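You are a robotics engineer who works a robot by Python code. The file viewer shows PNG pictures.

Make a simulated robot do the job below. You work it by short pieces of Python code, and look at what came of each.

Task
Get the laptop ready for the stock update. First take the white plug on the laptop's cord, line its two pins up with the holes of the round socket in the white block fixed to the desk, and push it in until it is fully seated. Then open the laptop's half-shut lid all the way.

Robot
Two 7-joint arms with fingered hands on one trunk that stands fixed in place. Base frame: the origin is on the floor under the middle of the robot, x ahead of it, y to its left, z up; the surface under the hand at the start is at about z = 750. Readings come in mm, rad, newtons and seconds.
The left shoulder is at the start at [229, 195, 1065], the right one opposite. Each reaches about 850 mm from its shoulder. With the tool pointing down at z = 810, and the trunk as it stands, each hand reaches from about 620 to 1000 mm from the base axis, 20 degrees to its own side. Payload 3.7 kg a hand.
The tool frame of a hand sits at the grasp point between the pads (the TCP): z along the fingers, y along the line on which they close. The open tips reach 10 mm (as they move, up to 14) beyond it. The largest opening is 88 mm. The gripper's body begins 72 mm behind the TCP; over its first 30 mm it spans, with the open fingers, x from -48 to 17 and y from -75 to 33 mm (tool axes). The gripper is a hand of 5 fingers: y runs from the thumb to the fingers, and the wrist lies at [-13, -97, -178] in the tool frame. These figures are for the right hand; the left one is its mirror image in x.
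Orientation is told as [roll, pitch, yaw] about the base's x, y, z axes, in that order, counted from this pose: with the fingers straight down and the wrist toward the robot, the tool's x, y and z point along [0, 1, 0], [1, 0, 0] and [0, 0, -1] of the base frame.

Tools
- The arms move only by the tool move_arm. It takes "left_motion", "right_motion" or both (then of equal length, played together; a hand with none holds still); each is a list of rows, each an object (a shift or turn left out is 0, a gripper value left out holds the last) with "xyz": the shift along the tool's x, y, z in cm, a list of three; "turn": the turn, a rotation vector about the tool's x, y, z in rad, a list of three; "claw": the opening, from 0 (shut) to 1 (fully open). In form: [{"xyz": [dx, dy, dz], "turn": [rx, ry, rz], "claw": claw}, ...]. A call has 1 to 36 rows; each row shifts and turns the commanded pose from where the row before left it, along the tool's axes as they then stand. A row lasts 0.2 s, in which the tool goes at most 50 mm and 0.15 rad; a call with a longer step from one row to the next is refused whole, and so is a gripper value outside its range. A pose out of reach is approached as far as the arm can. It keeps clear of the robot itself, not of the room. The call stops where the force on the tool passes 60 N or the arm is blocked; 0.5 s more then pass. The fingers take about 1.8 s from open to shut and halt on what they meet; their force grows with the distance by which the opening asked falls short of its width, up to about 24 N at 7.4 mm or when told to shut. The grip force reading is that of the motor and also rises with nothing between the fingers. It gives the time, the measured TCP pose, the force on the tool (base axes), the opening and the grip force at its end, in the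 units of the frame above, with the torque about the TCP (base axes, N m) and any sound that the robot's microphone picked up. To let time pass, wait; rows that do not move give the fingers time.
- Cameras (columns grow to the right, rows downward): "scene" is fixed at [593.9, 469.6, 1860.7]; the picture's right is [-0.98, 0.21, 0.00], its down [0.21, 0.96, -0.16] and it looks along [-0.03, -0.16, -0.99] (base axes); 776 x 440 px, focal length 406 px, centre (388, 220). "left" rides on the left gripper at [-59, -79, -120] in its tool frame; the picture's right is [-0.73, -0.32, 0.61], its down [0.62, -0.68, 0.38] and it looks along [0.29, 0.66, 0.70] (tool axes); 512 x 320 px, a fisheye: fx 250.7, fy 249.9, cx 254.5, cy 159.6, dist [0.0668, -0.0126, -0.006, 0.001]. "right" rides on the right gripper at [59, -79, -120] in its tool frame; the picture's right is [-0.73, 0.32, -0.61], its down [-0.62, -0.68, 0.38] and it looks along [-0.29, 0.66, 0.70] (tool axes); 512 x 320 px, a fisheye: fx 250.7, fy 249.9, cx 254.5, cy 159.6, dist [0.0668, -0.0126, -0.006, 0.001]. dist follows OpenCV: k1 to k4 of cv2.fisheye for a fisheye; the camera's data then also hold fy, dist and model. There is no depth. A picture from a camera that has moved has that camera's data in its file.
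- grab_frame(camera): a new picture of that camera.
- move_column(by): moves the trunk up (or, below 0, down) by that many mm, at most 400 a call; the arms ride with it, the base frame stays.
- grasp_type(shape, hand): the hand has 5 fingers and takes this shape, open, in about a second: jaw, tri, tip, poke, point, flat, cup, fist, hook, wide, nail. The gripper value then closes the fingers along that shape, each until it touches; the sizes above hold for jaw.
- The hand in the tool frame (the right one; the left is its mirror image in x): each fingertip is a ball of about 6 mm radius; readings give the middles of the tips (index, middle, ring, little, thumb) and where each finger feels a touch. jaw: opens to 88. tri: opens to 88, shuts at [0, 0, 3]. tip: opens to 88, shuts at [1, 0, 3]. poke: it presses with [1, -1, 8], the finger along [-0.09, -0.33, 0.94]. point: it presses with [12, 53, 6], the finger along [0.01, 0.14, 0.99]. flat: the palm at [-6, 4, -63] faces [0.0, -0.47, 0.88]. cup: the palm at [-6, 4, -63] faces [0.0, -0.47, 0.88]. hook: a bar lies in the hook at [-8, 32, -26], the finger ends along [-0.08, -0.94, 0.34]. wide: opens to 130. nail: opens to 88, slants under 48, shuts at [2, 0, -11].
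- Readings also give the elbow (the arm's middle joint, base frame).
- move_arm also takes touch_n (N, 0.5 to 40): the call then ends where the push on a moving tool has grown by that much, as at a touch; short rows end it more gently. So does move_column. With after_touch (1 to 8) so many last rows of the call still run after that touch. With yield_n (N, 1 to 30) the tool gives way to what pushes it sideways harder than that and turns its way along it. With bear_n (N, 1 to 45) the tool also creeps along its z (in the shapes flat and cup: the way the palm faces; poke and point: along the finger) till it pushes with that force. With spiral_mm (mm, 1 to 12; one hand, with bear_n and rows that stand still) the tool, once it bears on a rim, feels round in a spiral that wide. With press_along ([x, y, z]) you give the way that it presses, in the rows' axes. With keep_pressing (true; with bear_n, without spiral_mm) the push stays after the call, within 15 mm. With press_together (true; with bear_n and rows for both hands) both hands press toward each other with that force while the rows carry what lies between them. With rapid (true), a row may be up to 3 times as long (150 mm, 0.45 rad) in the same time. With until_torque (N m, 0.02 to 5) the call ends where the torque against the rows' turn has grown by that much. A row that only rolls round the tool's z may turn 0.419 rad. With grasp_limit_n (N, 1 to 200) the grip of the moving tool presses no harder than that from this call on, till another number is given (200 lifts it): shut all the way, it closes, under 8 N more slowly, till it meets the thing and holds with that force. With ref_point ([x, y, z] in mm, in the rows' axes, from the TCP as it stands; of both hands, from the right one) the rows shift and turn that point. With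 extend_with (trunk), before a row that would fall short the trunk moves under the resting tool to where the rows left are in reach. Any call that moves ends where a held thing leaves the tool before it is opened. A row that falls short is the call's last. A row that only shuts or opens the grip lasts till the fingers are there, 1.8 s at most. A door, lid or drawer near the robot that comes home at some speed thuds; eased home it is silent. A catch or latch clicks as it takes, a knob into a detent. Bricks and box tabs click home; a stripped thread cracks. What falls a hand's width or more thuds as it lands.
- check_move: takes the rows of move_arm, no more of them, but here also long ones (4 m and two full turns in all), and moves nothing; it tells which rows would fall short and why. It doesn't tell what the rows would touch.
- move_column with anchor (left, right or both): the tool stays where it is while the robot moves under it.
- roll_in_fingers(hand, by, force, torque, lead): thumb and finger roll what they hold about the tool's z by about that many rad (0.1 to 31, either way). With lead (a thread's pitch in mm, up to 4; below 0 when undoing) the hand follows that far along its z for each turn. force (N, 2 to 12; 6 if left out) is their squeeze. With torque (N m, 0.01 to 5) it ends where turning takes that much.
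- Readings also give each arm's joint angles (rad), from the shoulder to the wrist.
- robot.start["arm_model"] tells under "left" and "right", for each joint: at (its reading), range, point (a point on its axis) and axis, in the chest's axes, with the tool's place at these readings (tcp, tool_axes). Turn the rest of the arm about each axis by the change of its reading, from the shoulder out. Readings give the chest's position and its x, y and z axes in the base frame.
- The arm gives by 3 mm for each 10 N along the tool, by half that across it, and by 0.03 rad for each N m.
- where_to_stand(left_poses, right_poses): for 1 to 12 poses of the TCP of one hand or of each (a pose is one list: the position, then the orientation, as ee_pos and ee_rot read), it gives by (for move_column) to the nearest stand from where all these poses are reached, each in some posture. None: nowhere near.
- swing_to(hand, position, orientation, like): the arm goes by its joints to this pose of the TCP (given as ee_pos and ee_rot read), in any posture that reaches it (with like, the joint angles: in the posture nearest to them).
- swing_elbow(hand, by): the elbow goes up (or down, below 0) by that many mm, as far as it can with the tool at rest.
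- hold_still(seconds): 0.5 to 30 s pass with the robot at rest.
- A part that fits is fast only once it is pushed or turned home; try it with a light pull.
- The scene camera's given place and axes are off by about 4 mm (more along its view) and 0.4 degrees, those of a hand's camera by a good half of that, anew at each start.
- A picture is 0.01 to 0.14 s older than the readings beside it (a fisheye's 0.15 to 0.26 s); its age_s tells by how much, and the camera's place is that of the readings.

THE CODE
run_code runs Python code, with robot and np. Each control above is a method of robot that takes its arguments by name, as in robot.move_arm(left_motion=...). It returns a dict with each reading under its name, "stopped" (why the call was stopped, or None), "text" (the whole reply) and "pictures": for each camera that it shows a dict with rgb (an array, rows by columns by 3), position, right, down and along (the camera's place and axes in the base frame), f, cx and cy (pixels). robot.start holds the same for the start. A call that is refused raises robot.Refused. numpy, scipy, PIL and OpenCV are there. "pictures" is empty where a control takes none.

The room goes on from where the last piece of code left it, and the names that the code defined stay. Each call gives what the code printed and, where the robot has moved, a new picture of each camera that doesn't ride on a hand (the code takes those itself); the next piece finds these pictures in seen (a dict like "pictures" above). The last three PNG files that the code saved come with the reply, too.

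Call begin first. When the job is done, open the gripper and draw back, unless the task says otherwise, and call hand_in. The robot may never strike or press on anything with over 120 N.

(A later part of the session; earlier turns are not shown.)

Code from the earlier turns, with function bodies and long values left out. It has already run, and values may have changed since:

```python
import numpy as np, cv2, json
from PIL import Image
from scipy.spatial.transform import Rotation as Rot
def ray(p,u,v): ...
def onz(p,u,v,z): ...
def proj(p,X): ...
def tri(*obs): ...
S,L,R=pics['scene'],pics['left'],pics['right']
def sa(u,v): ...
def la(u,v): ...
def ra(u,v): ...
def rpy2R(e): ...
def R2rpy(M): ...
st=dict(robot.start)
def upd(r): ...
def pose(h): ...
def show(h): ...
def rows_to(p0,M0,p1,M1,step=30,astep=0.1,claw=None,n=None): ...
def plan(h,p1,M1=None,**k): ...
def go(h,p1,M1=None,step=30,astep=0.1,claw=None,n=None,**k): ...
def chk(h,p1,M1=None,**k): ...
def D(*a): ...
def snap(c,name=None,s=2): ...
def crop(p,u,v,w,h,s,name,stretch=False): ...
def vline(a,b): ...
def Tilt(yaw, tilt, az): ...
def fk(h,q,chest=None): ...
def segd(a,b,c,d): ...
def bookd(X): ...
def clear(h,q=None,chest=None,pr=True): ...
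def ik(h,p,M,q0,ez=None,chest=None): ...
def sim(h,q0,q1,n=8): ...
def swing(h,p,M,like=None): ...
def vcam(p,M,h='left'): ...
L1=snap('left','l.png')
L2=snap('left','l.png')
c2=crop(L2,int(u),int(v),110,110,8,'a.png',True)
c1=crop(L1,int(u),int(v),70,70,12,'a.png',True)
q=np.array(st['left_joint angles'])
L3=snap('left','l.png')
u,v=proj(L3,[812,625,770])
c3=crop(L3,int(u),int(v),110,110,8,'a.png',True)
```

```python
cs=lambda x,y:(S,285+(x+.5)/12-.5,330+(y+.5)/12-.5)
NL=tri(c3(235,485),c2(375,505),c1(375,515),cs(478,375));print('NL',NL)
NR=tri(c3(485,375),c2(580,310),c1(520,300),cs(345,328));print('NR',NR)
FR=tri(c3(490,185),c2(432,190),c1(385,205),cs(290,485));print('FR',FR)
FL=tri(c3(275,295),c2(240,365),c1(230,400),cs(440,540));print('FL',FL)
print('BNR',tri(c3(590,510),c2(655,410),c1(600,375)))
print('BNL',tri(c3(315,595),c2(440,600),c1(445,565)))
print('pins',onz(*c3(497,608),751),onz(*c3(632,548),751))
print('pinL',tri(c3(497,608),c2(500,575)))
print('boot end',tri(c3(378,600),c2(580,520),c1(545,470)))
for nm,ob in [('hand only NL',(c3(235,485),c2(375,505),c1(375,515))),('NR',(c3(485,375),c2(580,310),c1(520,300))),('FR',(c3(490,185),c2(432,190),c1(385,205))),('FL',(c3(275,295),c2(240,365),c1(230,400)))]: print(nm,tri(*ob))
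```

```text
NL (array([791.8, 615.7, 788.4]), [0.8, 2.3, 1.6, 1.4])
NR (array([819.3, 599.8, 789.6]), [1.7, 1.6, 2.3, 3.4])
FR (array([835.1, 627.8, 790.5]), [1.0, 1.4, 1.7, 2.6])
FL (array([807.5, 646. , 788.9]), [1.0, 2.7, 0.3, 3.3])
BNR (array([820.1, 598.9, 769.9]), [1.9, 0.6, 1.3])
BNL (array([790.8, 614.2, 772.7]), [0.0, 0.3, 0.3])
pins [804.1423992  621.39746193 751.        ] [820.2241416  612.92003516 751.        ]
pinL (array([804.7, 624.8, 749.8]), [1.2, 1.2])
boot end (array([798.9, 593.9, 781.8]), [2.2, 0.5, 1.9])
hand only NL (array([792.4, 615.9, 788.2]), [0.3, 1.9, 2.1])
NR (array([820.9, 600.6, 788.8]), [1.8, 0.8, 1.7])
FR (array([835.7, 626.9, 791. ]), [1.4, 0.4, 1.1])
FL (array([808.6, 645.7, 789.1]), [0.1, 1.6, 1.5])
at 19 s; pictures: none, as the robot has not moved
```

```python
q=np.array(st['left_joint angles'])
for tilt in [33,36,39,42,45]:
    M=Tilt(-30,tilt,60)
    r=robot.where_to_stand(left_poses=[[813,622,779]+[float(x) for x in R2rpy(M)]]);print(tilt,r['text'])
def simpath(way,q,ez=1300,n=4):
    p0,M0=way[0]
    for p1,M1 in way[1:]:
        rv=Rot.from_matrix(M0.T@M1).as_rotvec()
        for s in np.linspace(0,1,n+1)[1:]:
            p=np.array(p0)+(np.array(p1)-p0)*s;M=M0@Rot.from_rotvec(rv*s).as_matrix()
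            q,e=ik('left',p,M,q,ez);print(p.round(),round(e,1),q.round(2),clear('left',q,pr=False),'cam',vcam(p,M)['position'].round())
        print();p0,M0=np.array(p1),M1
    return q
simpath([pose('left'),([740,520,900],Tilt(40,15,60)),([760,520,880],Tilt(-30,42,60)),([813,622,779],Tilt(-30,42,60)),([640,510,870],Tilt(-44,42,46)),([458,517,850],Tilt(-44,42,46))],q,1240)
```

```text
33 by: None
36 by: None
39 by: 0.0
42 by: 0.0
45 by: 0.0
[766. 554. 851.] 0.2 [-0.41  2.57  0.1   1.41  1.03 -1.07  2.32] {'book': 242, 'bottle': 186, 'elbow': array([ 488.,  374., 1177.]), 'wrist': array([704., 392., 957.])} cam [784. 410. 913.]
[758. 542. 868.] 0.1 [-0.25  2.57 -0.02  1.55  0.97 -0.89  2.28] {'book': 231, 'bottle': 202, 'elbow': array([ 467.,  377., 1214.]), 'wrist': array([677., 401., 989.])} cam [754. 402. 938.]
[749. 531. 884.] 0.0 [-0.12  2.53 -0.09  1.64  0.92 -0.72  2.17] {'book': 212, 'bottle': 212, 'elbow': array([ 439.,  387., 1240.]), 'wrist': array([ 654.,  414., 1019.])} cam [727. 398. 965.]
[740. 520. 900.] 0.0 [ 0.02  2.37 -0.03  1.69  0.95 -0.65  1.83] {'book': 163, 'bottle': 209, 'elbow': array([ 394.,  428., 1240.]), 'wrist': array([ 636.,  430., 1049.])} cam [702. 398. 992.]

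[745. 520. 895.] 0.0 [ 0.02  2.38 -0.07  1.7   0.73 -0.54  1.74] {'book': 163, 'bottle': 209, 'elbow': array([ 395.,  427., 1240.]), 'wrist': array([ 629.,  436., 1038.])} cam [680. 399. 971.]
[750. 520. 890.] 0.0 [ 0.01  2.39 -0.12  1.7   0.46 -0.43  1.71] {'book': 165, 'bottle': 209, 'elbow': array([ 398.,  425., 1240.]), 'wrist': array([ 623.,  446., 1030.])} cam [658. 409. 953.]
[755. 520. 885.] 0.0 [-0.01  2.41 -0.17  1.67  0.08 -0.31  1.79] {'book': 168, 'bottle': 209, 'elbow': array([ 403.,  421., 1240.]), 'wrist': array([ 620.,  459., 1024.])} cam [640. 427. 939.]
[760. 520. 880.] 0.0 [-0.04  2.44 -0.22  1.63 -0.55 -0.23  2.14] {'book': 174, 'bottle': 209, 'elbow': array([ 411.,  415., 1239.]), 'wrist': array([ 621.,  474., 1021.])} cam [627. 452. 931.]

[773. 546. 855.] 0.0 [-0.22  2.57 -0.34  1.49 -0.99 -0.37  2.78] {'book': 214, 'bottle': 204, 'elbow': array([ 457.,  385., 1220.]), 'wrist': array([634., 499., 995.])} cam [640. 478. 905.]
[786. 571. 830.] 0.1 [-0.36  2.55 -0.33  1.33 -1.13 -0.41  2.97] {'book': 218, 'bottle': 188, 'elbow': array([ 474.,  388., 1186.]), 'wrist': array([648., 524., 970.])} cam [654. 503. 880.]
[800. 596. 804.] 1.2 [-0.47  2.35 -0.04  1.14 -1.41 -0.24  3.  ] {'book': 172, 'bottle': 155, 'elbow': array([ 452.,  432., 1140.]), 'wrist': array([660., 549., 944.])} cam [667. 529. 855.]
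[813. 622. 779.] 11.0 [-0.65  2.27  0.21  0.98 -1.54 -0.19  3.  ] {'book': 159, 'bottle': 126, 'elbow': array([ 448.,  446., 1095.]), 'wrist': array([668., 564., 914.])} cam [680. 554. 830.]

[770. 594. 802.] 0.2 [-0.42  2.46 -0.31  1.26 -1.28 -0.48  3.  ] {'book': 190, 'bottle': 171, 'elbow': array([ 464.,  413., 1161.]), 'wrist': array([628., 556., 942.])} cam [633. 535. 852.]
[726. 566. 824.] 0.1 [-0.23  2.5  -0.45  1.54 -1.18 -0.58  2.82] {'book': 181, 'bottle': 196, 'elbow': array([ 446.,  405., 1208.]), 'wrist': array([583., 537., 965.])} cam [586. 515. 875.]
[683. 538. 847.] 0.0 [ 0.05  2.37 -0.48  1.76 -1.22 -0.47  2.57] {'book': 129, 'bottle': 210, 'elbow': array([ 380.,  436., 1240.]), 'wrist': array([538., 518., 988.])} cam [540. 496. 898.]
[640. 510. 870.] 0.0 [ 0.46  2.2  -0.59  1.96 -1.17 -0.26  2.25] {'book': 91, 'bottle': 180, 'elbow': array([ 290.,  474., 1240.]), 'wrist': array([ 494.,  498., 1011.])} cam [495. 477. 921.]

[594. 512. 865.] 0.0 [ 0.66  2.18 -0.8   2.06 -1.2  -0.27  2.17] {'book': 87, 'bottle': 156, 'elbow': array([ 249.,  480., 1240.]), 'wrist': array([ 449.,  500., 1006.])} cam [449. 478. 916.]
[549. 514. 860.] 0.0 [ 0.85  2.2  -1.02  2.15 -1.31 -0.29  2.18] {'book': 87, 'bottle': 137, 'elbow': array([ 210.,  480., 1240.]), 'wrist': array([ 403.,  502., 1001.])} cam [404. 480. 911.]
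[504. 515. 855.] 0.0 [ 1.02  2.24 -1.24  2.21 -1.48 -0.31  2.24] {'book': 87, 'bottle': 128, 'elbow': array([ 172.,  475., 1240.]), 'wrist': array([358., 504., 996.])} cam [358. 482. 906.]
[458. 517. 850.] 0.0 [ 1.17  2.29 -1.45  2.25 -1.7  -0.33  2.34] {'book': 83, 'bottle': 127, 'elbow': array([ 135.,  465., 1240.]), 'wrist': array([312., 505., 991.])} cam [313. 484. 901.]
at 19 s; pictures: scene
```

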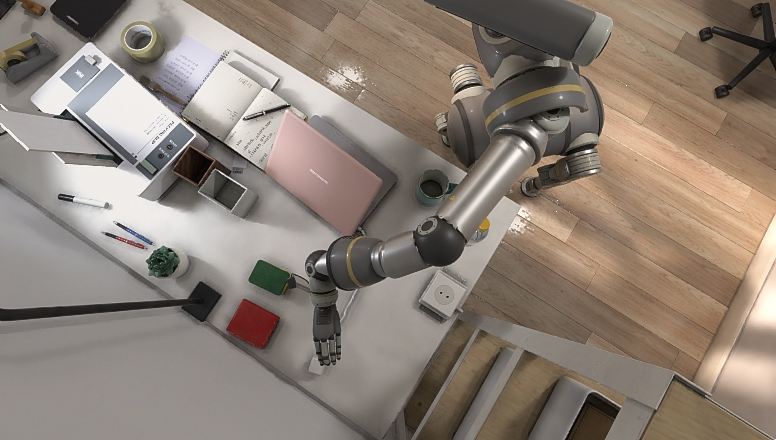

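```python
rng=np.random.default_rng(0)
def survey(p,M,N=40):
    out=[]
    for i in range(N):
        q0=np.array([rng.uniform(-1,1.3),rng.uniform(1.6,2.5),rng.uniform(-1.5,1.2),1.5,rng.uniform(-2.8,2.8),rng.uniform(-1,1),rng.uniform(-3,3)])
        q,e=ik('left',p,M,q0)
        if e<1:
            c=clear('left',q,pr=False)
            if c['book']>75 and c['bottle']>95: out.append((q,c))
    out.sort(key=lambda a:(np.sign(a[0][5]),np.sign(a[0][4]),a[1]['elbow'][2]))
    for q,c in out:print(q.round(2),c)
    return out
o1=survey([813,622,779],Tilt(-30,42,60));print()
o2=survey([458,517,830],Tilt(-44,42,46),25)
```

```text
[-0.76  2.17  0.55  0.89 -2.86 -0.14 -2.19] {'book': 137, 'bottle': 108, 'elbow': array([ 431.,  461., 1071.]), 'wrist': array([674., 576., 920.])}
[-0.73  2.21  0.43  0.89 -2.5  -0.16 -2.47] {'book': 145, 'bottle': 113, 'elbow': array([ 438.,  455., 1078.]), 'wrist': array([674., 576., 920.])}
[-0.72  2.22  0.38  0.89 -2.38 -0.17 -2.55] {'book': 148, 'bottle': 115, 'elbow': array([ 441.,  453., 1080.]), 'wrist': array([674., 576., 920.])}
[-0.69  2.27  0.25  0.89 -2.1  -0.21 -2.73] {'book': 160, 'bottle': 120, 'elbow': array([ 450.,  445., 1086.]), 'wrist': array([674., 576., 920.])}
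[-0.69  2.27  0.25  0.89 -2.1  -0.21 -2.73] {'book': 159, 'bottle': 120, 'elbow': array([ 450.,  445., 1086.]), 'wrist': array([674., 576., 920.])}
[-0.68  2.29  0.2   0.89 -2.   -0.23 -2.77] {'book': 164, 'bottle': 122, 'elbow': array([ 454.,  441., 1089.]), 'wrist': array([674., 576., 920.])}
[-0.83  2.12  0.74  0.89  2.81 -0.14 -1.71] {'book': 126, 'bottle': 100, 'elbow': array([ 421.,  468., 1060.]), 'wrist': array([674., 576., 920.])}
[-0.82  2.13  0.72  0.89  2.86 -0.14 -1.75] {'book': 127, 'bottle': 101, 'elbow': array([ 422.,  468., 1061.]), 'wrist': array([674., 576., 920.])}
[-0.86  2.1   0.82  0.89 -0.55  0.15  1.6 ] {'book': 122, 'bottle': 97, 'elbow': array([ 418.,  471., 1055.]), 'wrist': array([674., 576., 920.])}
[-0.82  2.13  0.71  0.89 -0.25  0.14  1.37] {'book': 127, 'bottle': 101, 'elbow': array([ 423.,  467., 1062.]), 'wrist': array([674., 576., 920.])}
[-0.8   2.14  0.67  0.89 -0.14  0.13  1.28] {'book': 129, 'bottle': 103, 'elbow': array([ 424.,  466., 1064.]), 'wrist': array([674., 576., 920.])}
[-0.79  2.15  0.64  0.89 -0.03  0.13  1.2 ] {'book': 131, 'bottle': 104, 'elbow': array([ 426.,  465., 1066.]), 'wrist': array([674., 576., 920.])}
[-0.78  2.15  0.62  0.89  0.05  0.13  1.13] {'book': 132, 'bottle': 105, 'elbow': array([ 427.,  464., 1067.]), 'wrist': array([674., 576., 920.])}
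[-0.78  2.15  0.61  0.89  0.08  0.13  1.11] {'book': 133, 'bottle': 105, 'elbow': array([ 428.,  464., 1068.]), 'wrist': array([674., 576., 920.])}
[-0.77  2.17  0.56  0.89  0.24  0.14  0.98] {'book': 136, 'bottle': 107, 'elbow': array([ 431.,  462., 1071.]), 'wrist': array([674., 576., 920.])}
[-0.73  2.21  0.43  0.89  0.65  0.16  0.67] {'book': 145, 'bottle': 113, 'elbow': array([ 438.,  455., 1078.]), 'wrist': array([674., 576., 920.])}
[-0.71  2.23  0.36  0.89  0.83  0.18  0.55] {'book': 151, 'bottle': 116, 'elbow': array([ 443.,  451., 1082.]), 'wrist': array([674., 576., 920.])}
[-0.7   2.26  0.28  0.89  0.98  0.2   0.45] {'book': 157, 'bottle': 119, 'elbow': array([ 448.,  447., 1085.]), 'wrist': array([674., 576., 920.])}
[-0.72  2.57 -0.4   0.89  1.82  0.53  0.29] {'book': 225, 'bottle': 143, 'elbow': array([ 502.,  386., 1092.]), 'wrist': array([674., 576., 920.])}
[-0.67  2.37  0.02  0.89  1.4   0.31  0.27] {'book': 183, 'bottle': 130, 'elbow': array([ 468.,  427., 1094.]), 'wrist': array([674., 576., 920.])}
[-0.67  2.38 -0.    0.89  1.42  0.32  0.27] {'book': 186, 'bottle': 130, 'elbow': array([ 470.,  425., 1095.]), 'wrist': array([674., 576., 920.])}
[-0.68  2.43 -0.12  0.89  1.55  0.38  0.25] {'book': 199, 'bottle': 135, 'elbow': array([ 479.,  415., 1096.]), 'wrist': array([674., 576., 920.])}
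[-0.68  2.44 -0.13  0.89  1.57  0.39  0.25] {'book': 201, 'bottle': 135, 'elbow': array([ 480.,  413., 1096.]), 'wrist': array([674., 576., 920.])}

[ 1.68  2.24 -1.7   2.23 -2.86 -0.04 -2.94] {'book': 83, 'bottle': 127, 'elbow': array([  69.,  474., 1158.]), 'wrist': array([312., 506., 971.])}
[ 1.68  2.24 -1.7   2.23 -2.86 -0.04 -2.94] {'book': 83, 'bottle': 127, 'elbow': array([  69.,  474., 1158.]), 'wrist': array([312., 506., 971.])}
[ 1.68  2.24 -1.7   2.23 -2.86 -0.04 -2.94] {'book': 83, 'bottle': 127, 'elbow': array([  69.,  474., 1158.]), 'wrist': array([312., 506., 971.])}
[ 1.67  2.24 -1.7   2.23 -2.8  -0.04 -3.  ] {'book': 83, 'bottle': 127, 'elbow': array([  70.,  474., 1159.]), 'wrist': array([312., 506., 971.])}
[ 1.67  2.24 -1.7   2.23 -2.8  -0.04 -3.  ] {'book': 83, 'bottle': 127, 'elbow': array([  70.,  474., 1159.]), 'wrist': array([312., 506., 971.])}
[ 1.67  2.24 -1.7   2.23 -2.8  -0.04 -3.  ] {'book': 83, 'bottle': 127, 'elbow': array([  70.,  474., 1159.]), 'wrist': array([312., 506., 971.])}
[ 1.67  2.24 -1.7   2.23 -2.8  -0.04 -3.  ] {'book': 83, 'bottle': 127, 'elbow': array([  70.,  474., 1159.]), 'wrist': array([312., 506., 971.])}
[ 1.67  2.24 -1.7   2.23 -2.8  -0.04 -3.  ] {'book': 83, 'bottle': 127, 'elbow': array([  70.,  474., 1159.]), 'wrist': array([312., 506., 971.])}
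[ 1.67  2.24 -1.7   2.23 -2.8  -0.04 -3.  ] {'book': 83, 'bottle': 127, 'elbow': array([  70.,  474., 1159.]), 'wrist': array([312., 506., 971.])}
[ 0.91  2.26 -1.37  2.23 -1.54 -0.53  2.23] {'book': 83, 'bottle': 127, 'elbow': array([ 187.,  471., 1251.]), 'wrist': array([312., 505., 971.])}
[-0.26  0.59  1.12  2.23  1.41 -0.96 -1.33] {'book': 83, 'bottle': 127, 'elbow': array([ 30., 404., 896.]), 'wrist': array([312., 505., 971.])}
[-0.33  0.62  1.12  2.23  1.43 -0.9  -1.32] {'book': 83, 'bottle': 127, 'elbow': array([ 24., 411., 913.]), 'wrist': array([312., 505., 971.])}
[-0.43  0.66  1.13  2.23  1.45 -0.8  -1.3 ] {'book': 83, 'bottle': 127, 'elbow': array([ 17., 421., 939.]), 'wrist': array([312., 505., 971.])}
[-0.88  0.8   1.23  2.23  1.59 -0.42 -1.27] {'book': 83, 'bottle': 127, 'elbow': array([  18.,  454., 1048.]), 'wrist': array([312., 505., 971.])}
[ 1.83  2.26 -1.76  2.23  1.95 -0.1  -1.51] {'book': 83, 'bottle': 127, 'elbow': array([  52.,  471., 1133.]), 'wrist': array([312., 505., 971.])}
[-0.66  0.74  1.17  2.23 -1.62  0.6   1.87] {'book': 83, 'bottle': 127, 'elbow': array([ 12., 440., 996.]), 'wrist': array([312., 505., 971.])}
[-1.15  0.86  1.32  2.23 -1.42  0.21  1.82] {'book': 83, 'bottle': 127, 'elbow': array([  37.,  466., 1104.]), 'wrist': array([312., 505., 971.])}
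[ 1.72  2.25 -1.72  2.23 -0.36  0.04  0.83] {'book': 83, 'bottle': 127, 'elbow': array([  65.,  473., 1152.]), 'wrist': array([312., 505., 971.])}
[ 1.71  2.25 -1.71  2.23 -0.19  0.04  0.67] {'book': 83, 'bottle': 127, 'elbow': array([  66.,  473., 1154.]), 'wrist': array([312., 505., 971.])}
[ 1.7   2.25 -1.71  2.23 -0.11  0.04  0.59] {'book': 83, 'bottle': 127, 'elbow': array([  67.,  474., 1155.]), 'wrist': array([312., 505., 971.])}
[ 1.08  2.24 -1.44  2.23  1.55  0.41 -0.92] {'book': 83, 'bottle': 127, 'elbow': array([ 156.,  474., 1235.]), 'wrist': array([312., 505., 971.])}
[ 0.92  2.26 -1.38  2.23  1.6   0.52 -0.92] {'book': 83, 'bottle': 127, 'elbow': array([ 185.,  471., 1250.]), 'wrist': array([312., 505., 971.])}
[ 0.71  2.29 -1.3   2.23  1.65  0.67 -0.9 ] {'book': 83, 'bottle': 127, 'elbow': array([ 225.,  464., 1264.]), 'wrist': array([312., 505., 971.])}
[ 0.12  2.45 -1.14  2.23  1.79  1.15 -0.81] {'book': 83, 'bottle': 127, 'elbow': array([ 361.,  428., 1265.]), 'wrist': array([312., 505., 971.])}
at 19 s; pictures: none, as the robot has not moved
```

```python
go('left',[750,540,880],Tilt(62,22,66));clear('left')
go('left',[730,510,930],Tilt(35,15,60));print(st['left_joint angles']);clear('left')
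r=upd(robot.swing_elbow(hand='left',by=50));print(st['left_joint angles']);clear('left')
qv,e=ik('left',[760,525,900],Tilt(-30,42,60),np.array([-0.04,2.5,-0.4,1.63,1.9,0.35,-0.3]),1240);print(qv.round(2),e)
sim('left',np.array(st['left_joint angles']),qv)
```

```text
left t 20.1 stopped None pos [750.2, 540.4, 878.0] rot [  1.7 -22.3  61.5] F [0.2, 0.6, 0.3] T [-0.03, 0.0, 0.01] gap 87.6 gf 0.0 elbow [402.4, 462.5, 1157.6]
{'book': 128, 'bottle': 161, 'elbow': array([ 405.,  465., 1155.]), 'wrist': array([ 669.,  407., 1006.])}
left t 21.6 stopped None pos [731.1, 507.5, 929.3] rot [  6.3 -13.8  34.3] F [-0.1, -0.8, -0.5] T [-0.01, 0.0, 0.02] gap 87.6 gf 0.0 elbow [333.6, 498.6, 1164.0]
[0.03, 1.969, 0.405, 1.759, 0.901, -0.986, 1.358]
{'book': 95, 'bottle': 175, 'elbow': array([ 333.,  498., 1163.]), 'wrist': array([ 621.,  425., 1079.])}
[0.157, 2.18, 0.103, 1.763, 0.969, -0.799, 1.534]
{'book': 124, 'bottle': 199, 'elbow': array([ 350.,  466., 1218.]), 'wrist': array([ 622.,  424., 1079.])}
[ 0.04  2.4  -0.2   1.63  2.72  0.16 -1.17] 0.009646504992684157
   0.0 {'book': 124, 'bottle': 199, 'elbow': array([ 350.,  466., 1218.]), 'wrist': array([ 622.,  424., 1079.])} [731. 506. 929.]
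   0.12 {'book': 127, 'bottle': 201, 'elbow': array([ 355.,  461., 1222.]), 'wrist': array([ 623.,  430., 1072.])} [716. 491. 902.]
   0.25 {'book': 131, 'bottle': 202, 'elbow': array([ 361.,  456., 1226.]), 'wrist': array([ 624.,  436., 1065.])} [707. 477. 885.]
   0.38 {'book': 136, 'bottle': 203, 'elbow': array([ 366.,  451., 1229.]), 'wrist': array([ 624.,  443., 1059.])} [706. 466. 875.]
   0.5 {'book': 141, 'bottle': 205, 'elbow': array([ 372.,  446., 1232.]), 'wrist': array([ 624.,  450., 1054.])} [711. 461. 871.]
   0.62 {'book': 145, 'bottle': 206, 'elbow': array([ 378.,  441., 1235.]), 'wrist': array([ 623.,  457., 1049.])} [721. 463. 872.]
   0.75 {'book': 150, 'bottle': 207, 'elbow': array([ 383.,  435., 1238.]), 'wrist': array([ 623.,  464., 1045.])} [736. 475. 877.]
   0.88 {'book': 156, 'bottle': 209, 'elbow': array([ 389.,  430., 1240.]), 'wrist': array([ 622.,  471., 1043.])} [750. 495. 887.]
   1.0 {'book': 161, 'bottle': 210, 'elbow': array([ 395.,  424., 1243.]), 'wrist': array([ 621.,  479., 1041.])} [760. 525. 900.]
at 23 s; pictures: scene
```

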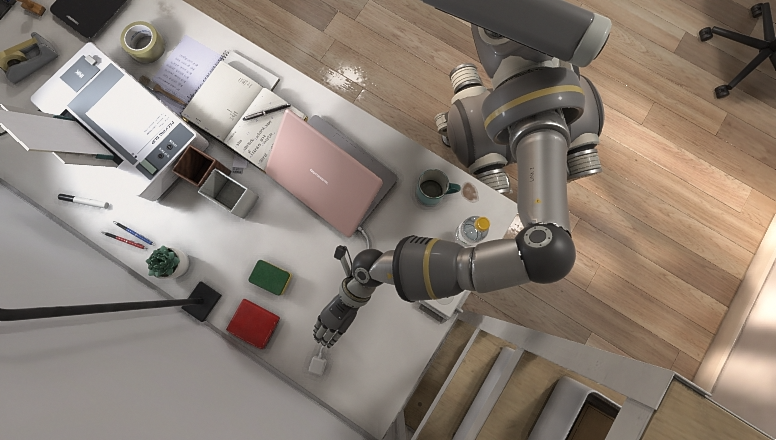

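```python
for p in [[785,590,870],[770,590,880],[795,605,860]]:
    qv,e=ik('left',p,Tilt(-30,42,60),np.array([-0.4,2.5,-0.3,1.2,1.9,0.35,0]),1175);print(p,qv.round(2),e,clear('left',qv,pr=False))
qv,e=ik('left',[775,590,875],Tilt(-30,42,60),np.array([-0.4,2.5,-0.3,1.2,1.9,0.35,0]),1190);print(qv.round(2))
sim('left',np.array(st['left_joint angles']),qv)
```

```text
[785, 590, 870] [-0.17  2.23  0.01  1.3   1.08  0.05  0.31] 0.01854246558407652 {'book': 129, 'bottle': 175, 'elbow': array([ 402.,  458., 1178.]), 'wrist': array([ 646.,  544., 1011.])}
[770, 590, 880] [-0.08  2.19 -0.03  1.37  0.93  0.02  0.42] 0.0644591608503025 {'book': 115, 'bottle': 181, 'elbow': array([ 383.,  465., 1187.]), 'wrist': array([ 631.,  543., 1021.])}
[795, 605, 860] [-0.28  2.35 -0.12  1.19  1.34  0.21  0.24] 0.003257222850998138 {'book': 161, 'bottle': 174, 'elbow': array([ 435.,  434., 1176.]), 'wrist': array([ 656.,  559., 1001.])}
[-0.12  2.25 -0.08  1.35  1.45  0.08 -0.03]
   0.0 {'book': 124, 'bottle': 199, 'elbow': array([ 350.,  466., 1218.]), 'wrist': array([ 622.,  424., 1079.])} [731. 506. 929.]
   0.12 {'book': 123, 'bottle': 197, 'elbow': array([ 356.,  464., 1216.]), 'wrist': array([ 626.,  439., 1069.])} [732. 513. 912.]
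   0.25 {'book': 124, 'bottle': 196, 'elbow': array([ 362.,  463., 1213.]), 'wrist': array([ 630.,  454., 1059.])} [734. 521. 898.]
   0.38 {'book': 124, 'bottle': 194, 'elbow': array([ 369.,  461., 1210.]), 'wrist': array([ 633.,  470., 1050.])} [738. 530. 887.]
   0.5 {'book': 125, 'bottle': 191, 'elbow': array([ 375.,  460., 1206.]), 'wrist': array([ 635.,  485., 1042.])} [742. 540. 879.]
   0.62 {'book': 126, 'bottle': 189, 'elbow': array([ 381.,  459., 1203.]), 'wrist': array([ 636.,  500., 1034.])} [749. 551. 873.]
   0.75 {'book': 127, 'bottle': 187, 'elbow': array([ 387.,  457., 1199.]), 'wrist': array([ 636.,  515., 1027.])} [756. 564. 871.]
   0.88 {'book': 128, 'bottle': 184, 'elbow': array([ 393.,  456., 1195.]), 'wrist': array([ 637.,  529., 1021.])} [765. 577. 871.]
   1.0 {'book': 129, 'bottle': 182, 'elbow': array([ 398.,  454., 1191.]), 'wrist': array([ 636.,  544., 1016.])} [775. 590. 875.]
at 23 s; pictures: none, as the robot has not moved
```

```python
r=upd(robot.grasp_type(shape='tri',hand='left'));print(st['left_fingertips'])
Mg=Tilt(-30,42,60)
qv,e=ik('left',[795,605,865],Mg,np.array([-0.28,2.35,-0.12,1.19,1.34,0.21,0.24]),1180);print(qv.round(2))
r=swing('left',[795,605,865],Mg,qv)
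L4=snap('left','l.png')
u,v=proj(L4,[813,622,772]);c4=crop(L4,int(u),int(v),110,110,8,'a.png',True)
```

```text
[[-6.2, 49.2, 2.1], [7.3, 50.1, 3.0], [20.7, -6.2, -43.6], [31.0, -8.2, -47.1], [-0.4, -50.4, 0.1]]
[-0.27  2.36 -0.15  1.19  1.34  0.23  0.26]
left t 25.7 stopped None pos [795.8, 604.7, 861.7] rot [ 41.8   0.3 -29.9] F [0.5, 0.3, -0.1] T [-0.02, -0.02, 0.0] gap 86.3 gf 0.1 elbow [432.7, 434.9, 1176.3]
[-0.298, 2.346, -0.103, 1.18, 1.274, 0.201, 0.291]
{'book': 159, 'bottle': 176, 'elbow': array([ 433.,  435., 1177.]), 'wrist': array([ 657.,  558., 1003.])}
a.png origin 296 141 scale 8
at 26 s; pictures: scene, l.png, a.png
```

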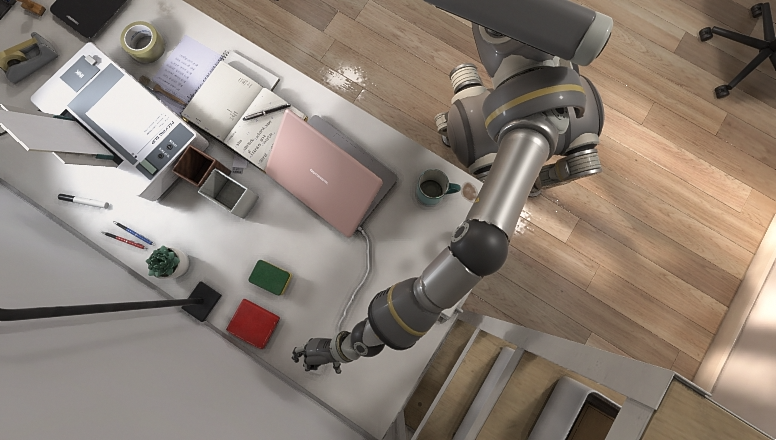

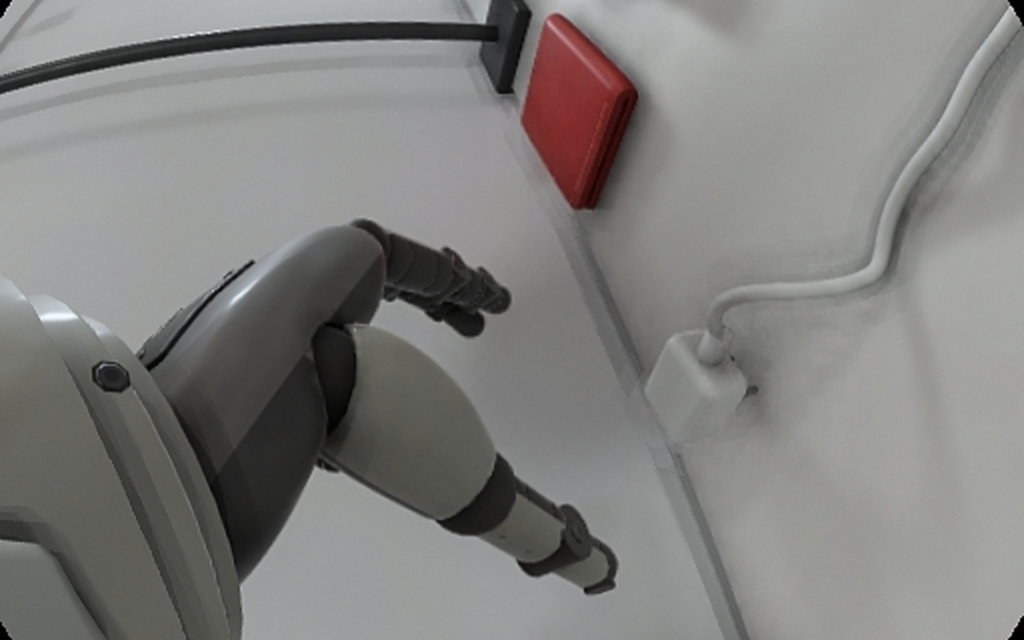

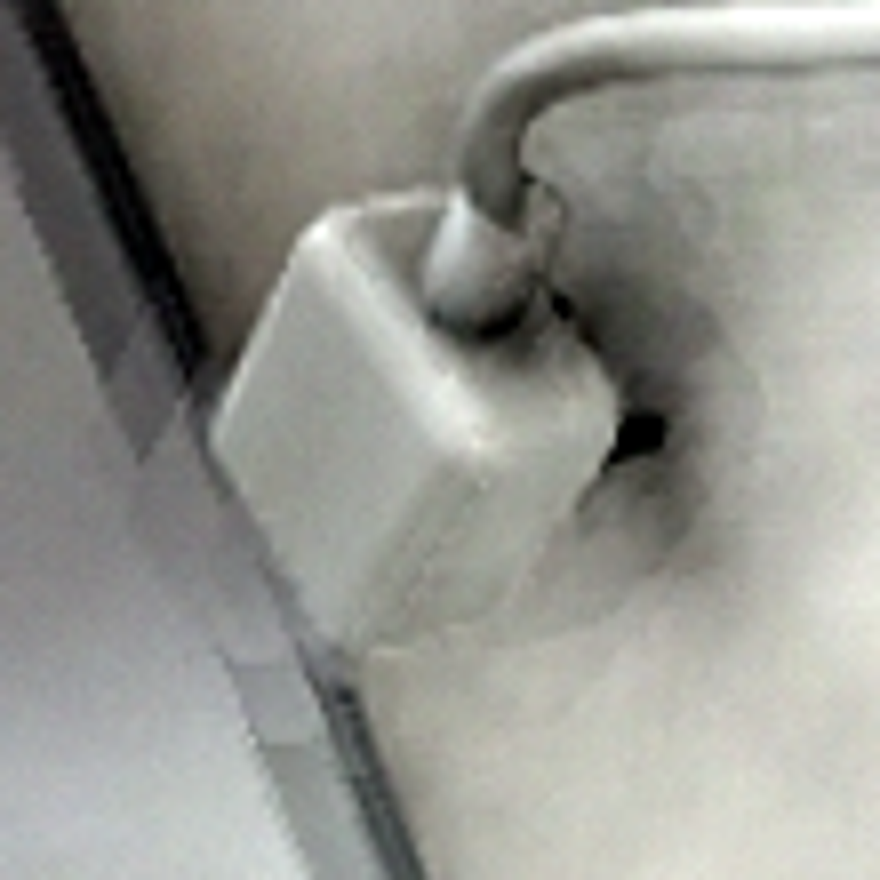

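```python
from PIL import ImageDraw
go('left',[806,612,822],Mg,step=15);print(st['left_joint angles']);clear('left')
L5=snap('left');p5=pose('left')
def box(c,yaw,w=36,l=36,h=22,pin=18,pitch=0,roll=0):
    Rm=Rot.from_euler('xyz',[roll,pitch,yaw],degrees=True).as_matrix()
    V=np.array([[x*l/2,y*w/2,z*h/2] for x in(-1,1) for y in(-1,1) for z in(-1,1)])
    E=[(V[i],V[j]) for i in range(8) for j in range(i) if (np.abs(V[i]-V[j])>1e-6).sum()==1]
    E+=[(np.array([0,s*9.5,-h/2]),np.array([0,s*9.5,-h/2-pin])) for s in(-1,1)]
    return [(c+Rm@a,c+Rm@b) for a,b in E]
def overlay(p,E,ctr,w,s,name,pts=(),stretch=True):
    u,v=proj(p,ctr);H,W=p['rgb'].shape[:2];u0=int(np.clip(u-w//2,0,W-w));v0=int(np.clip(v-w//2,0,H-w))
    a=p['rgb'][v0:v0+w,u0:u0+w].astype(float)
    if stretch:
        lo,hi=np.percentile(a,[0.5,99.7]);a=np.clip((a-lo)/(hi-lo)*255,0,255)
    im=Image.fromarray(a.astype(np.uint8)).resize((w*s,w*s),Image.BICUBIC);d=ImageDraw.Draw(im)
    f=lambda X:tuple((proj(p,X)-[u0,v0]+.5)*s-.5)
    for a,b in E:d.line([f(a),f(b)],fill=(255,0,0),width=1)
    for X in pts:
        x,y=f(X);d.ellipse([x-3,y-3,x+3,y+3],fill=(0,255,0))
    if name:im.save(name)
    print(name,'origin',u0,v0,'s',s)
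    return im,(lambda x,y:(p,u0+(x+.5)/s-.5,v0+(y+.5)/s-.5))
def tips(h='left'):
    p,M=pose(h);return np.array(st[h+'_fingertips'])@M.T+p
pc=np.array([813.5,622.5,779])
im,c5=overlay(L5,box(pc,60),pc-[0,0,6],120,8,'a.png')
ims=[overlay(p,box(pc,60),pc-[0,0,6],100,5,None)[0] for p in (L1,L2,L3,L4)]
Image.fromarray(np.vstack([np.hstack(ims[:2]),np.hstack(ims[2:])])).save('b.png')
overlay(L5,[],pose('left')[0],230,4,'c.png',tips(),False)
```

```text
left t 26.8 stopped None pos [804.9, 612.6, 826.6] rot [ 42.   -0.3 -30. ] F [0.0, 0.6, -0.6] T [-0.02, -0.03, 0.0] gap 86.3 gf 0.1 elbow [444.8, 440.1, 1141.3]
[-0.463, 2.316, 0.014, 1.065, 1.295, 0.215, 0.253]
{'book': 161, 'bottle': 156, 'elbow': array([ 443.,  439., 1141.]), 'wrist': array([664., 565., 967.])}
a.png origin 265 140 s 8
None origin 241 76 s 5
None origin 276 92 s 5
None origin 285 145 s 5
None origin 300 147 s 5
c.png origin 146 90 s 4
at 27 s; pictures: scene, a.png, b.png, c.png
```

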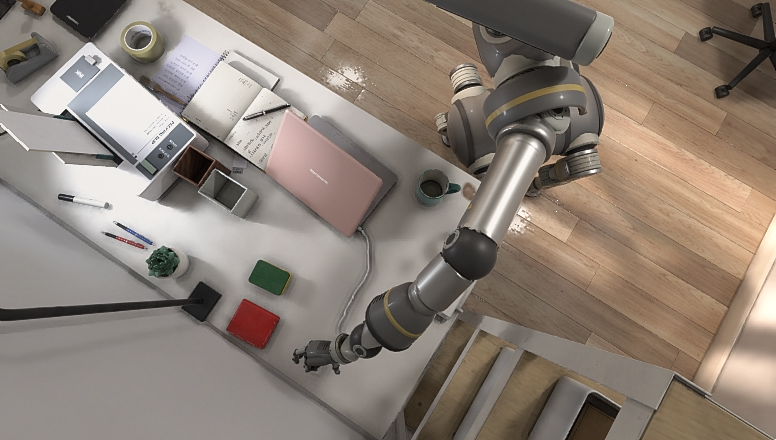

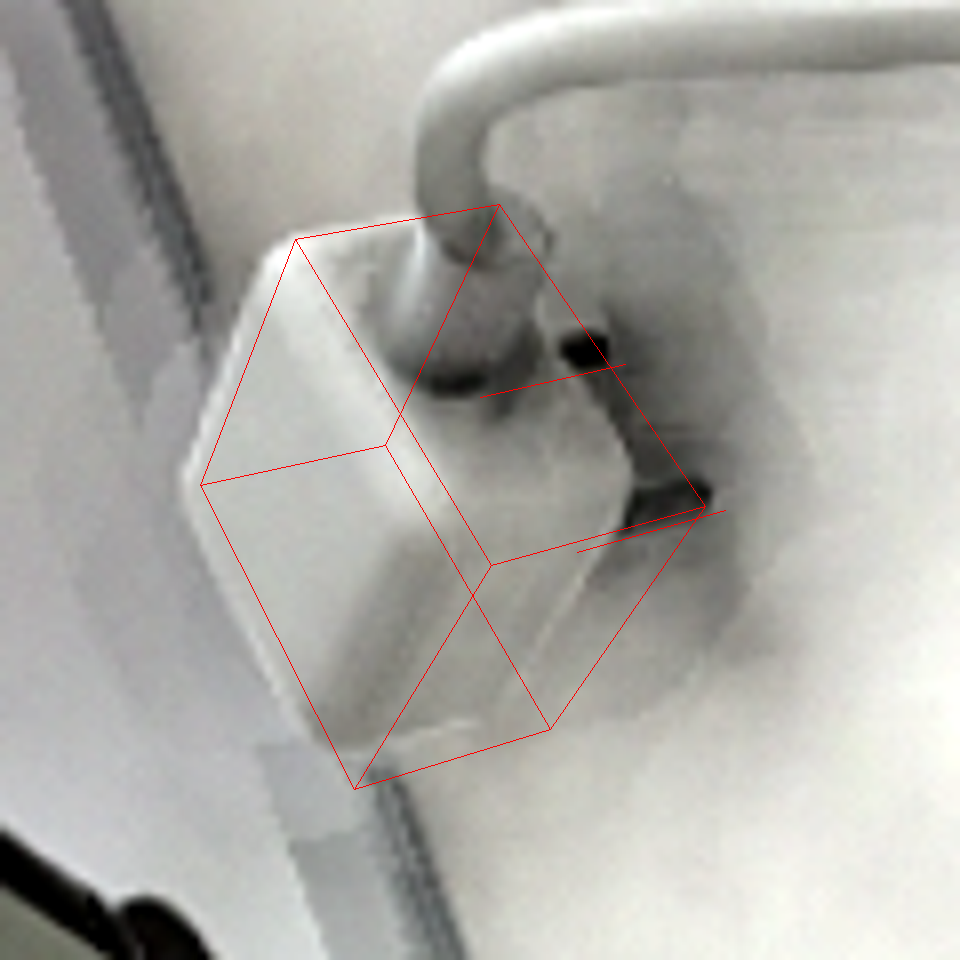

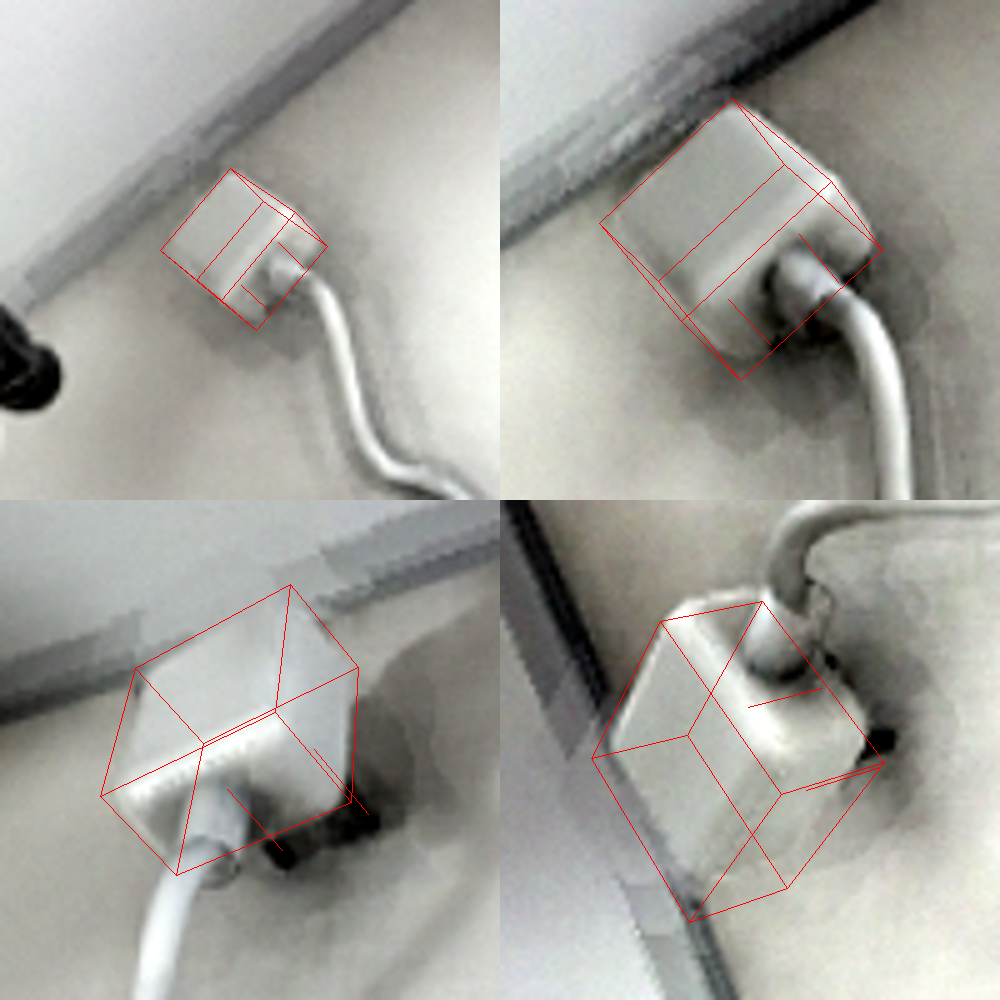

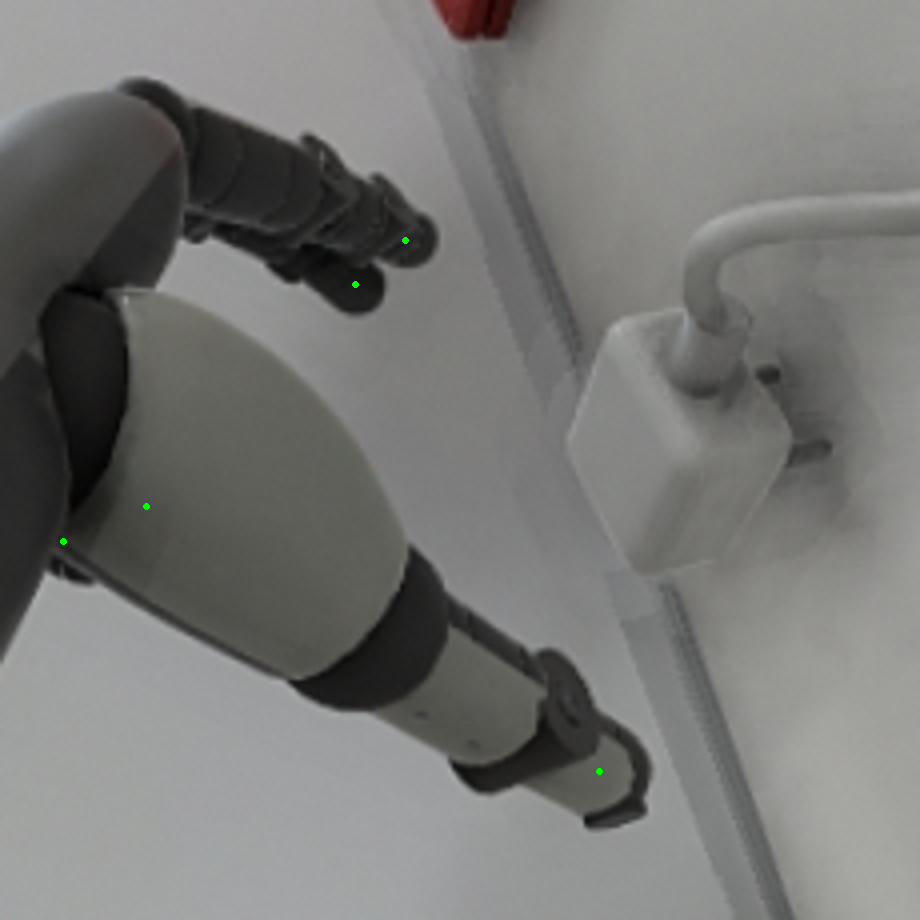

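```python
def settle(t=0.5): return upd(robot.hold_still(seconds=t))
settle();show('left')
go('left',[813.8,619.5,805],Mg,step=10,claw=0.8);settle();show('left')
go('left',[813.8,619.5,782.5],Mg,step=8,touch_n=4);settle();show('left');print(st['left_joint angles']);clear('left')
L6=snap('left');pc=np.array([815,621.5,780.5])
overlay(L6,box(pc,60),pose('left')[0],200,5,'c.png',tips(),False);print(tips().round(1))
```

```text
left t 27.3 stopped None pos [804.8, 612.5, 826.0] rot [ 42.   -0.3 -30. ] F [0.4, -0.1, -0.3] T [0.04, 0.04, 0.01] gap 86.3 gf 0.0 elbow [445.4, 437.5, 1139.6]
left t 28.4 stopped None pos [813.9, 620.3, 804.3] rot [ 42.5  -0.1 -30.2] F [-0.4, -0.2, 0.3] T [0.03, -0.03, -0.02] gap 70.4 gf 0.0 elbow [460.7, 431.1, 1114.0]
left t 28.9 stopped None pos [815.5, 618.8, 803.3] rot [ 42.3  -0.1 -30.2] F [0.0, 0.0, 0.9] T [-0.02, 0.02, 0.02] gap 71.0 gf 0.0 elbow [460.7, 431.1, 1114.0]
left t 30.2 stopped None pos [811.6, 619.6, 782.9] rot [ 42.3  -0.1 -30.2] F [0.1, 0.2, -0.3] T [-0.02, 0.0, 0.0] gap 71.0 gf 0.1 elbow [460.2, 436.4, 1099.6]
left t 30.7 stopped None pos [811.6, 619.6, 783.1] rot [ 42.3  -0.1 -30.2] F [0.6, 0.5, -0.9] T [0.04, 0.0, -0.03] gap 71.0 gf 0.0 elbow [460.2, 436.4, 1099.6]
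[-0.66, 2.327, 0.103, 0.916, 1.323, 0.264, 0.251]
{'book': 172, 'bottle': 131, 'elbow': array([ 457.,  435., 1099.]), 'wrist': array([671., 572., 924.])}
c.png origin 160 107 s 5
[[845.4 596.7 775.9]
 [850.8 604.4 786.1]
 [798.6 609.8 831. ]
 [799.5 613.  842.8]
 [776.1 642.1 779.9]]
at 31 s; pictures: scene, c.png
```

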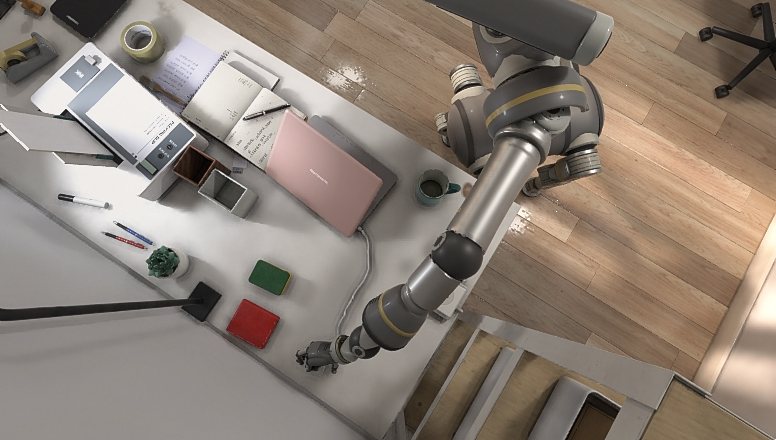

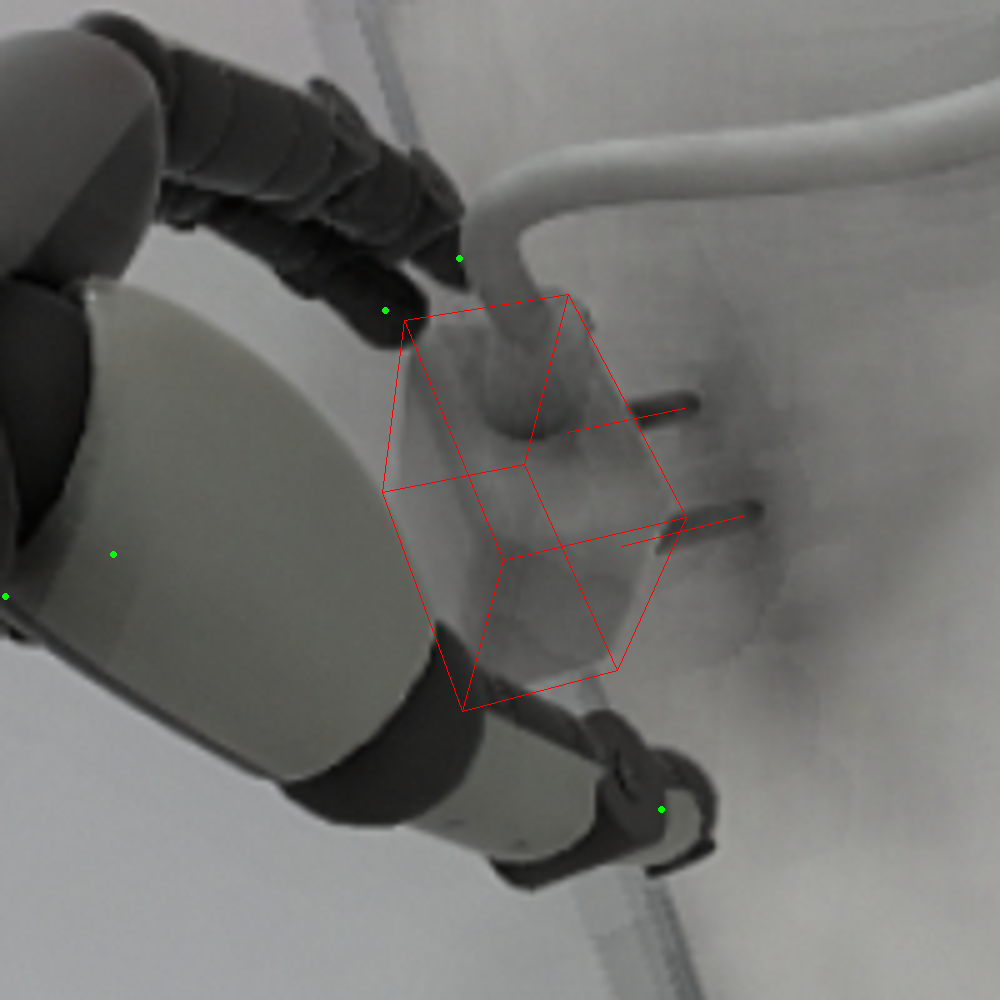

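```python
go('left',pose('left')[0]+[2.5,0.3,-1.0],None,touch_n=4)
r=upd(robot.move_arm(left_motion=[{'claw':0.55}]));show('left')
r=upd(robot.move_arm(left_motion=[{'claw':0.0},{},{}],grasp_limit_n=5));show('left')
r=upd(robot.move_arm(left_motion=[{'claw':0.0},{},{}],grasp_limit_n=200));show('left');print(r['text'][:900])
L7=snap('left');p7=pose('left')
im,c7=overlay(L7,box(pc,60),pose('left')[0],160,6,'c.png',tips(),False);print(tips().round(1))
```

```text
left t 31.4 stopped None pos [813.5, 619.4, 782.3] rot [ 42.3  -0.1 -30.2] F [-0.8, -0.7, 0.4] T [-0.01, -0.05, -0.02] gap 71.0 gf 0.0 elbow [460.9, 433.3, 1097.8]
left t 32.7 stopped None pos [813.5, 619.4, 782.1] rot [ 42.3  -0.1 -30.2] F [-0.1, 0.8, 0.4] T [-0.01, -0.04, 0.0] gap 49.1 gf 0.0 elbow [460.9, 433.3, 1097.8]
left t 34.6 stopped None pos [813.6, 619.3, 782.0] rot [ 42.3  -0.1 -30.2] F [-0.3, -1.0, 0.0] T [-0.02, -0.01, 0.02] gap 31.0 gf 4.6 elbow [460.9, 433.3, 1097.8]
left t 35.6 stopped None pos [813.6, 619.5, 782.1] rot [ 42.3  -0.1 -30.2] F [0.3, -0.3, -0.2] T [-0.01, 0.01, 0.01] gap 25.7 gf 23.9 elbow [460.9, 433.3, 1097.8]
t: 35.6
left_ee_pos: [813.6, 619.5, 782.1]
left_ee_rot: [0.739, -0.002, -0.527]
left_ft_force: [0.3, -0.3, -0.2]
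left_mean force: [0.11, -0.25, 0.09]
left_wrist_torque: [-0.01, 0.01, 0.01]
left_finger_gap: 25.7
left_finger_force: 23.9
left_shape: tri
left_fingertips: [[-7.9, 19.8, 2.7], [6.7, 20.3, 2.9], [21.5, -4.5, -53.3], [30.5, -5.1, -60.0], [-0.5, -22.1, 2.1]]
left_touch: [[-8.0, 17.5, 2.5], [5.8, 16.8, 2.7], -, -, [-0.5, -18.9, 1.5]]
left_joint angles: [-0.67, 2.339, 0.093, 0.899, 1.316, 0.274, 0.278]
left_elbow: [460.9, 433.3, 1097.8]
right_ee_pos: [643.4, -150.4, 1126.6]
right_ee_rot: [0.001, -0.001, -0.009]
right_ft_force: [-1.0, 0.2, 1.0]
right_mean force: [-0.04, 0.08, 0.2]
right_wrist_torque: [0.02, 0.04, -0.03]
right_finger_gap: 87.8
right_finger_force: 0.0
right_shape: jaw
right_fingertips: [[5.2, 49.4, 1.6], [-9.4, 50.4, 2.9], [-23.0, 50.1, 0.0], [-35.9, 48.4, -15.5], [0.4
c.png origin 182 125 s 6
[[828.7 606.1 774.8]
 [834.6 615.3 784.5]
 [799.6 604.5 836. ]
 [800.1 606.7 847. ]
 [795.  631.5 780.2]]
at 36 s; pictures: scene, c.png
```

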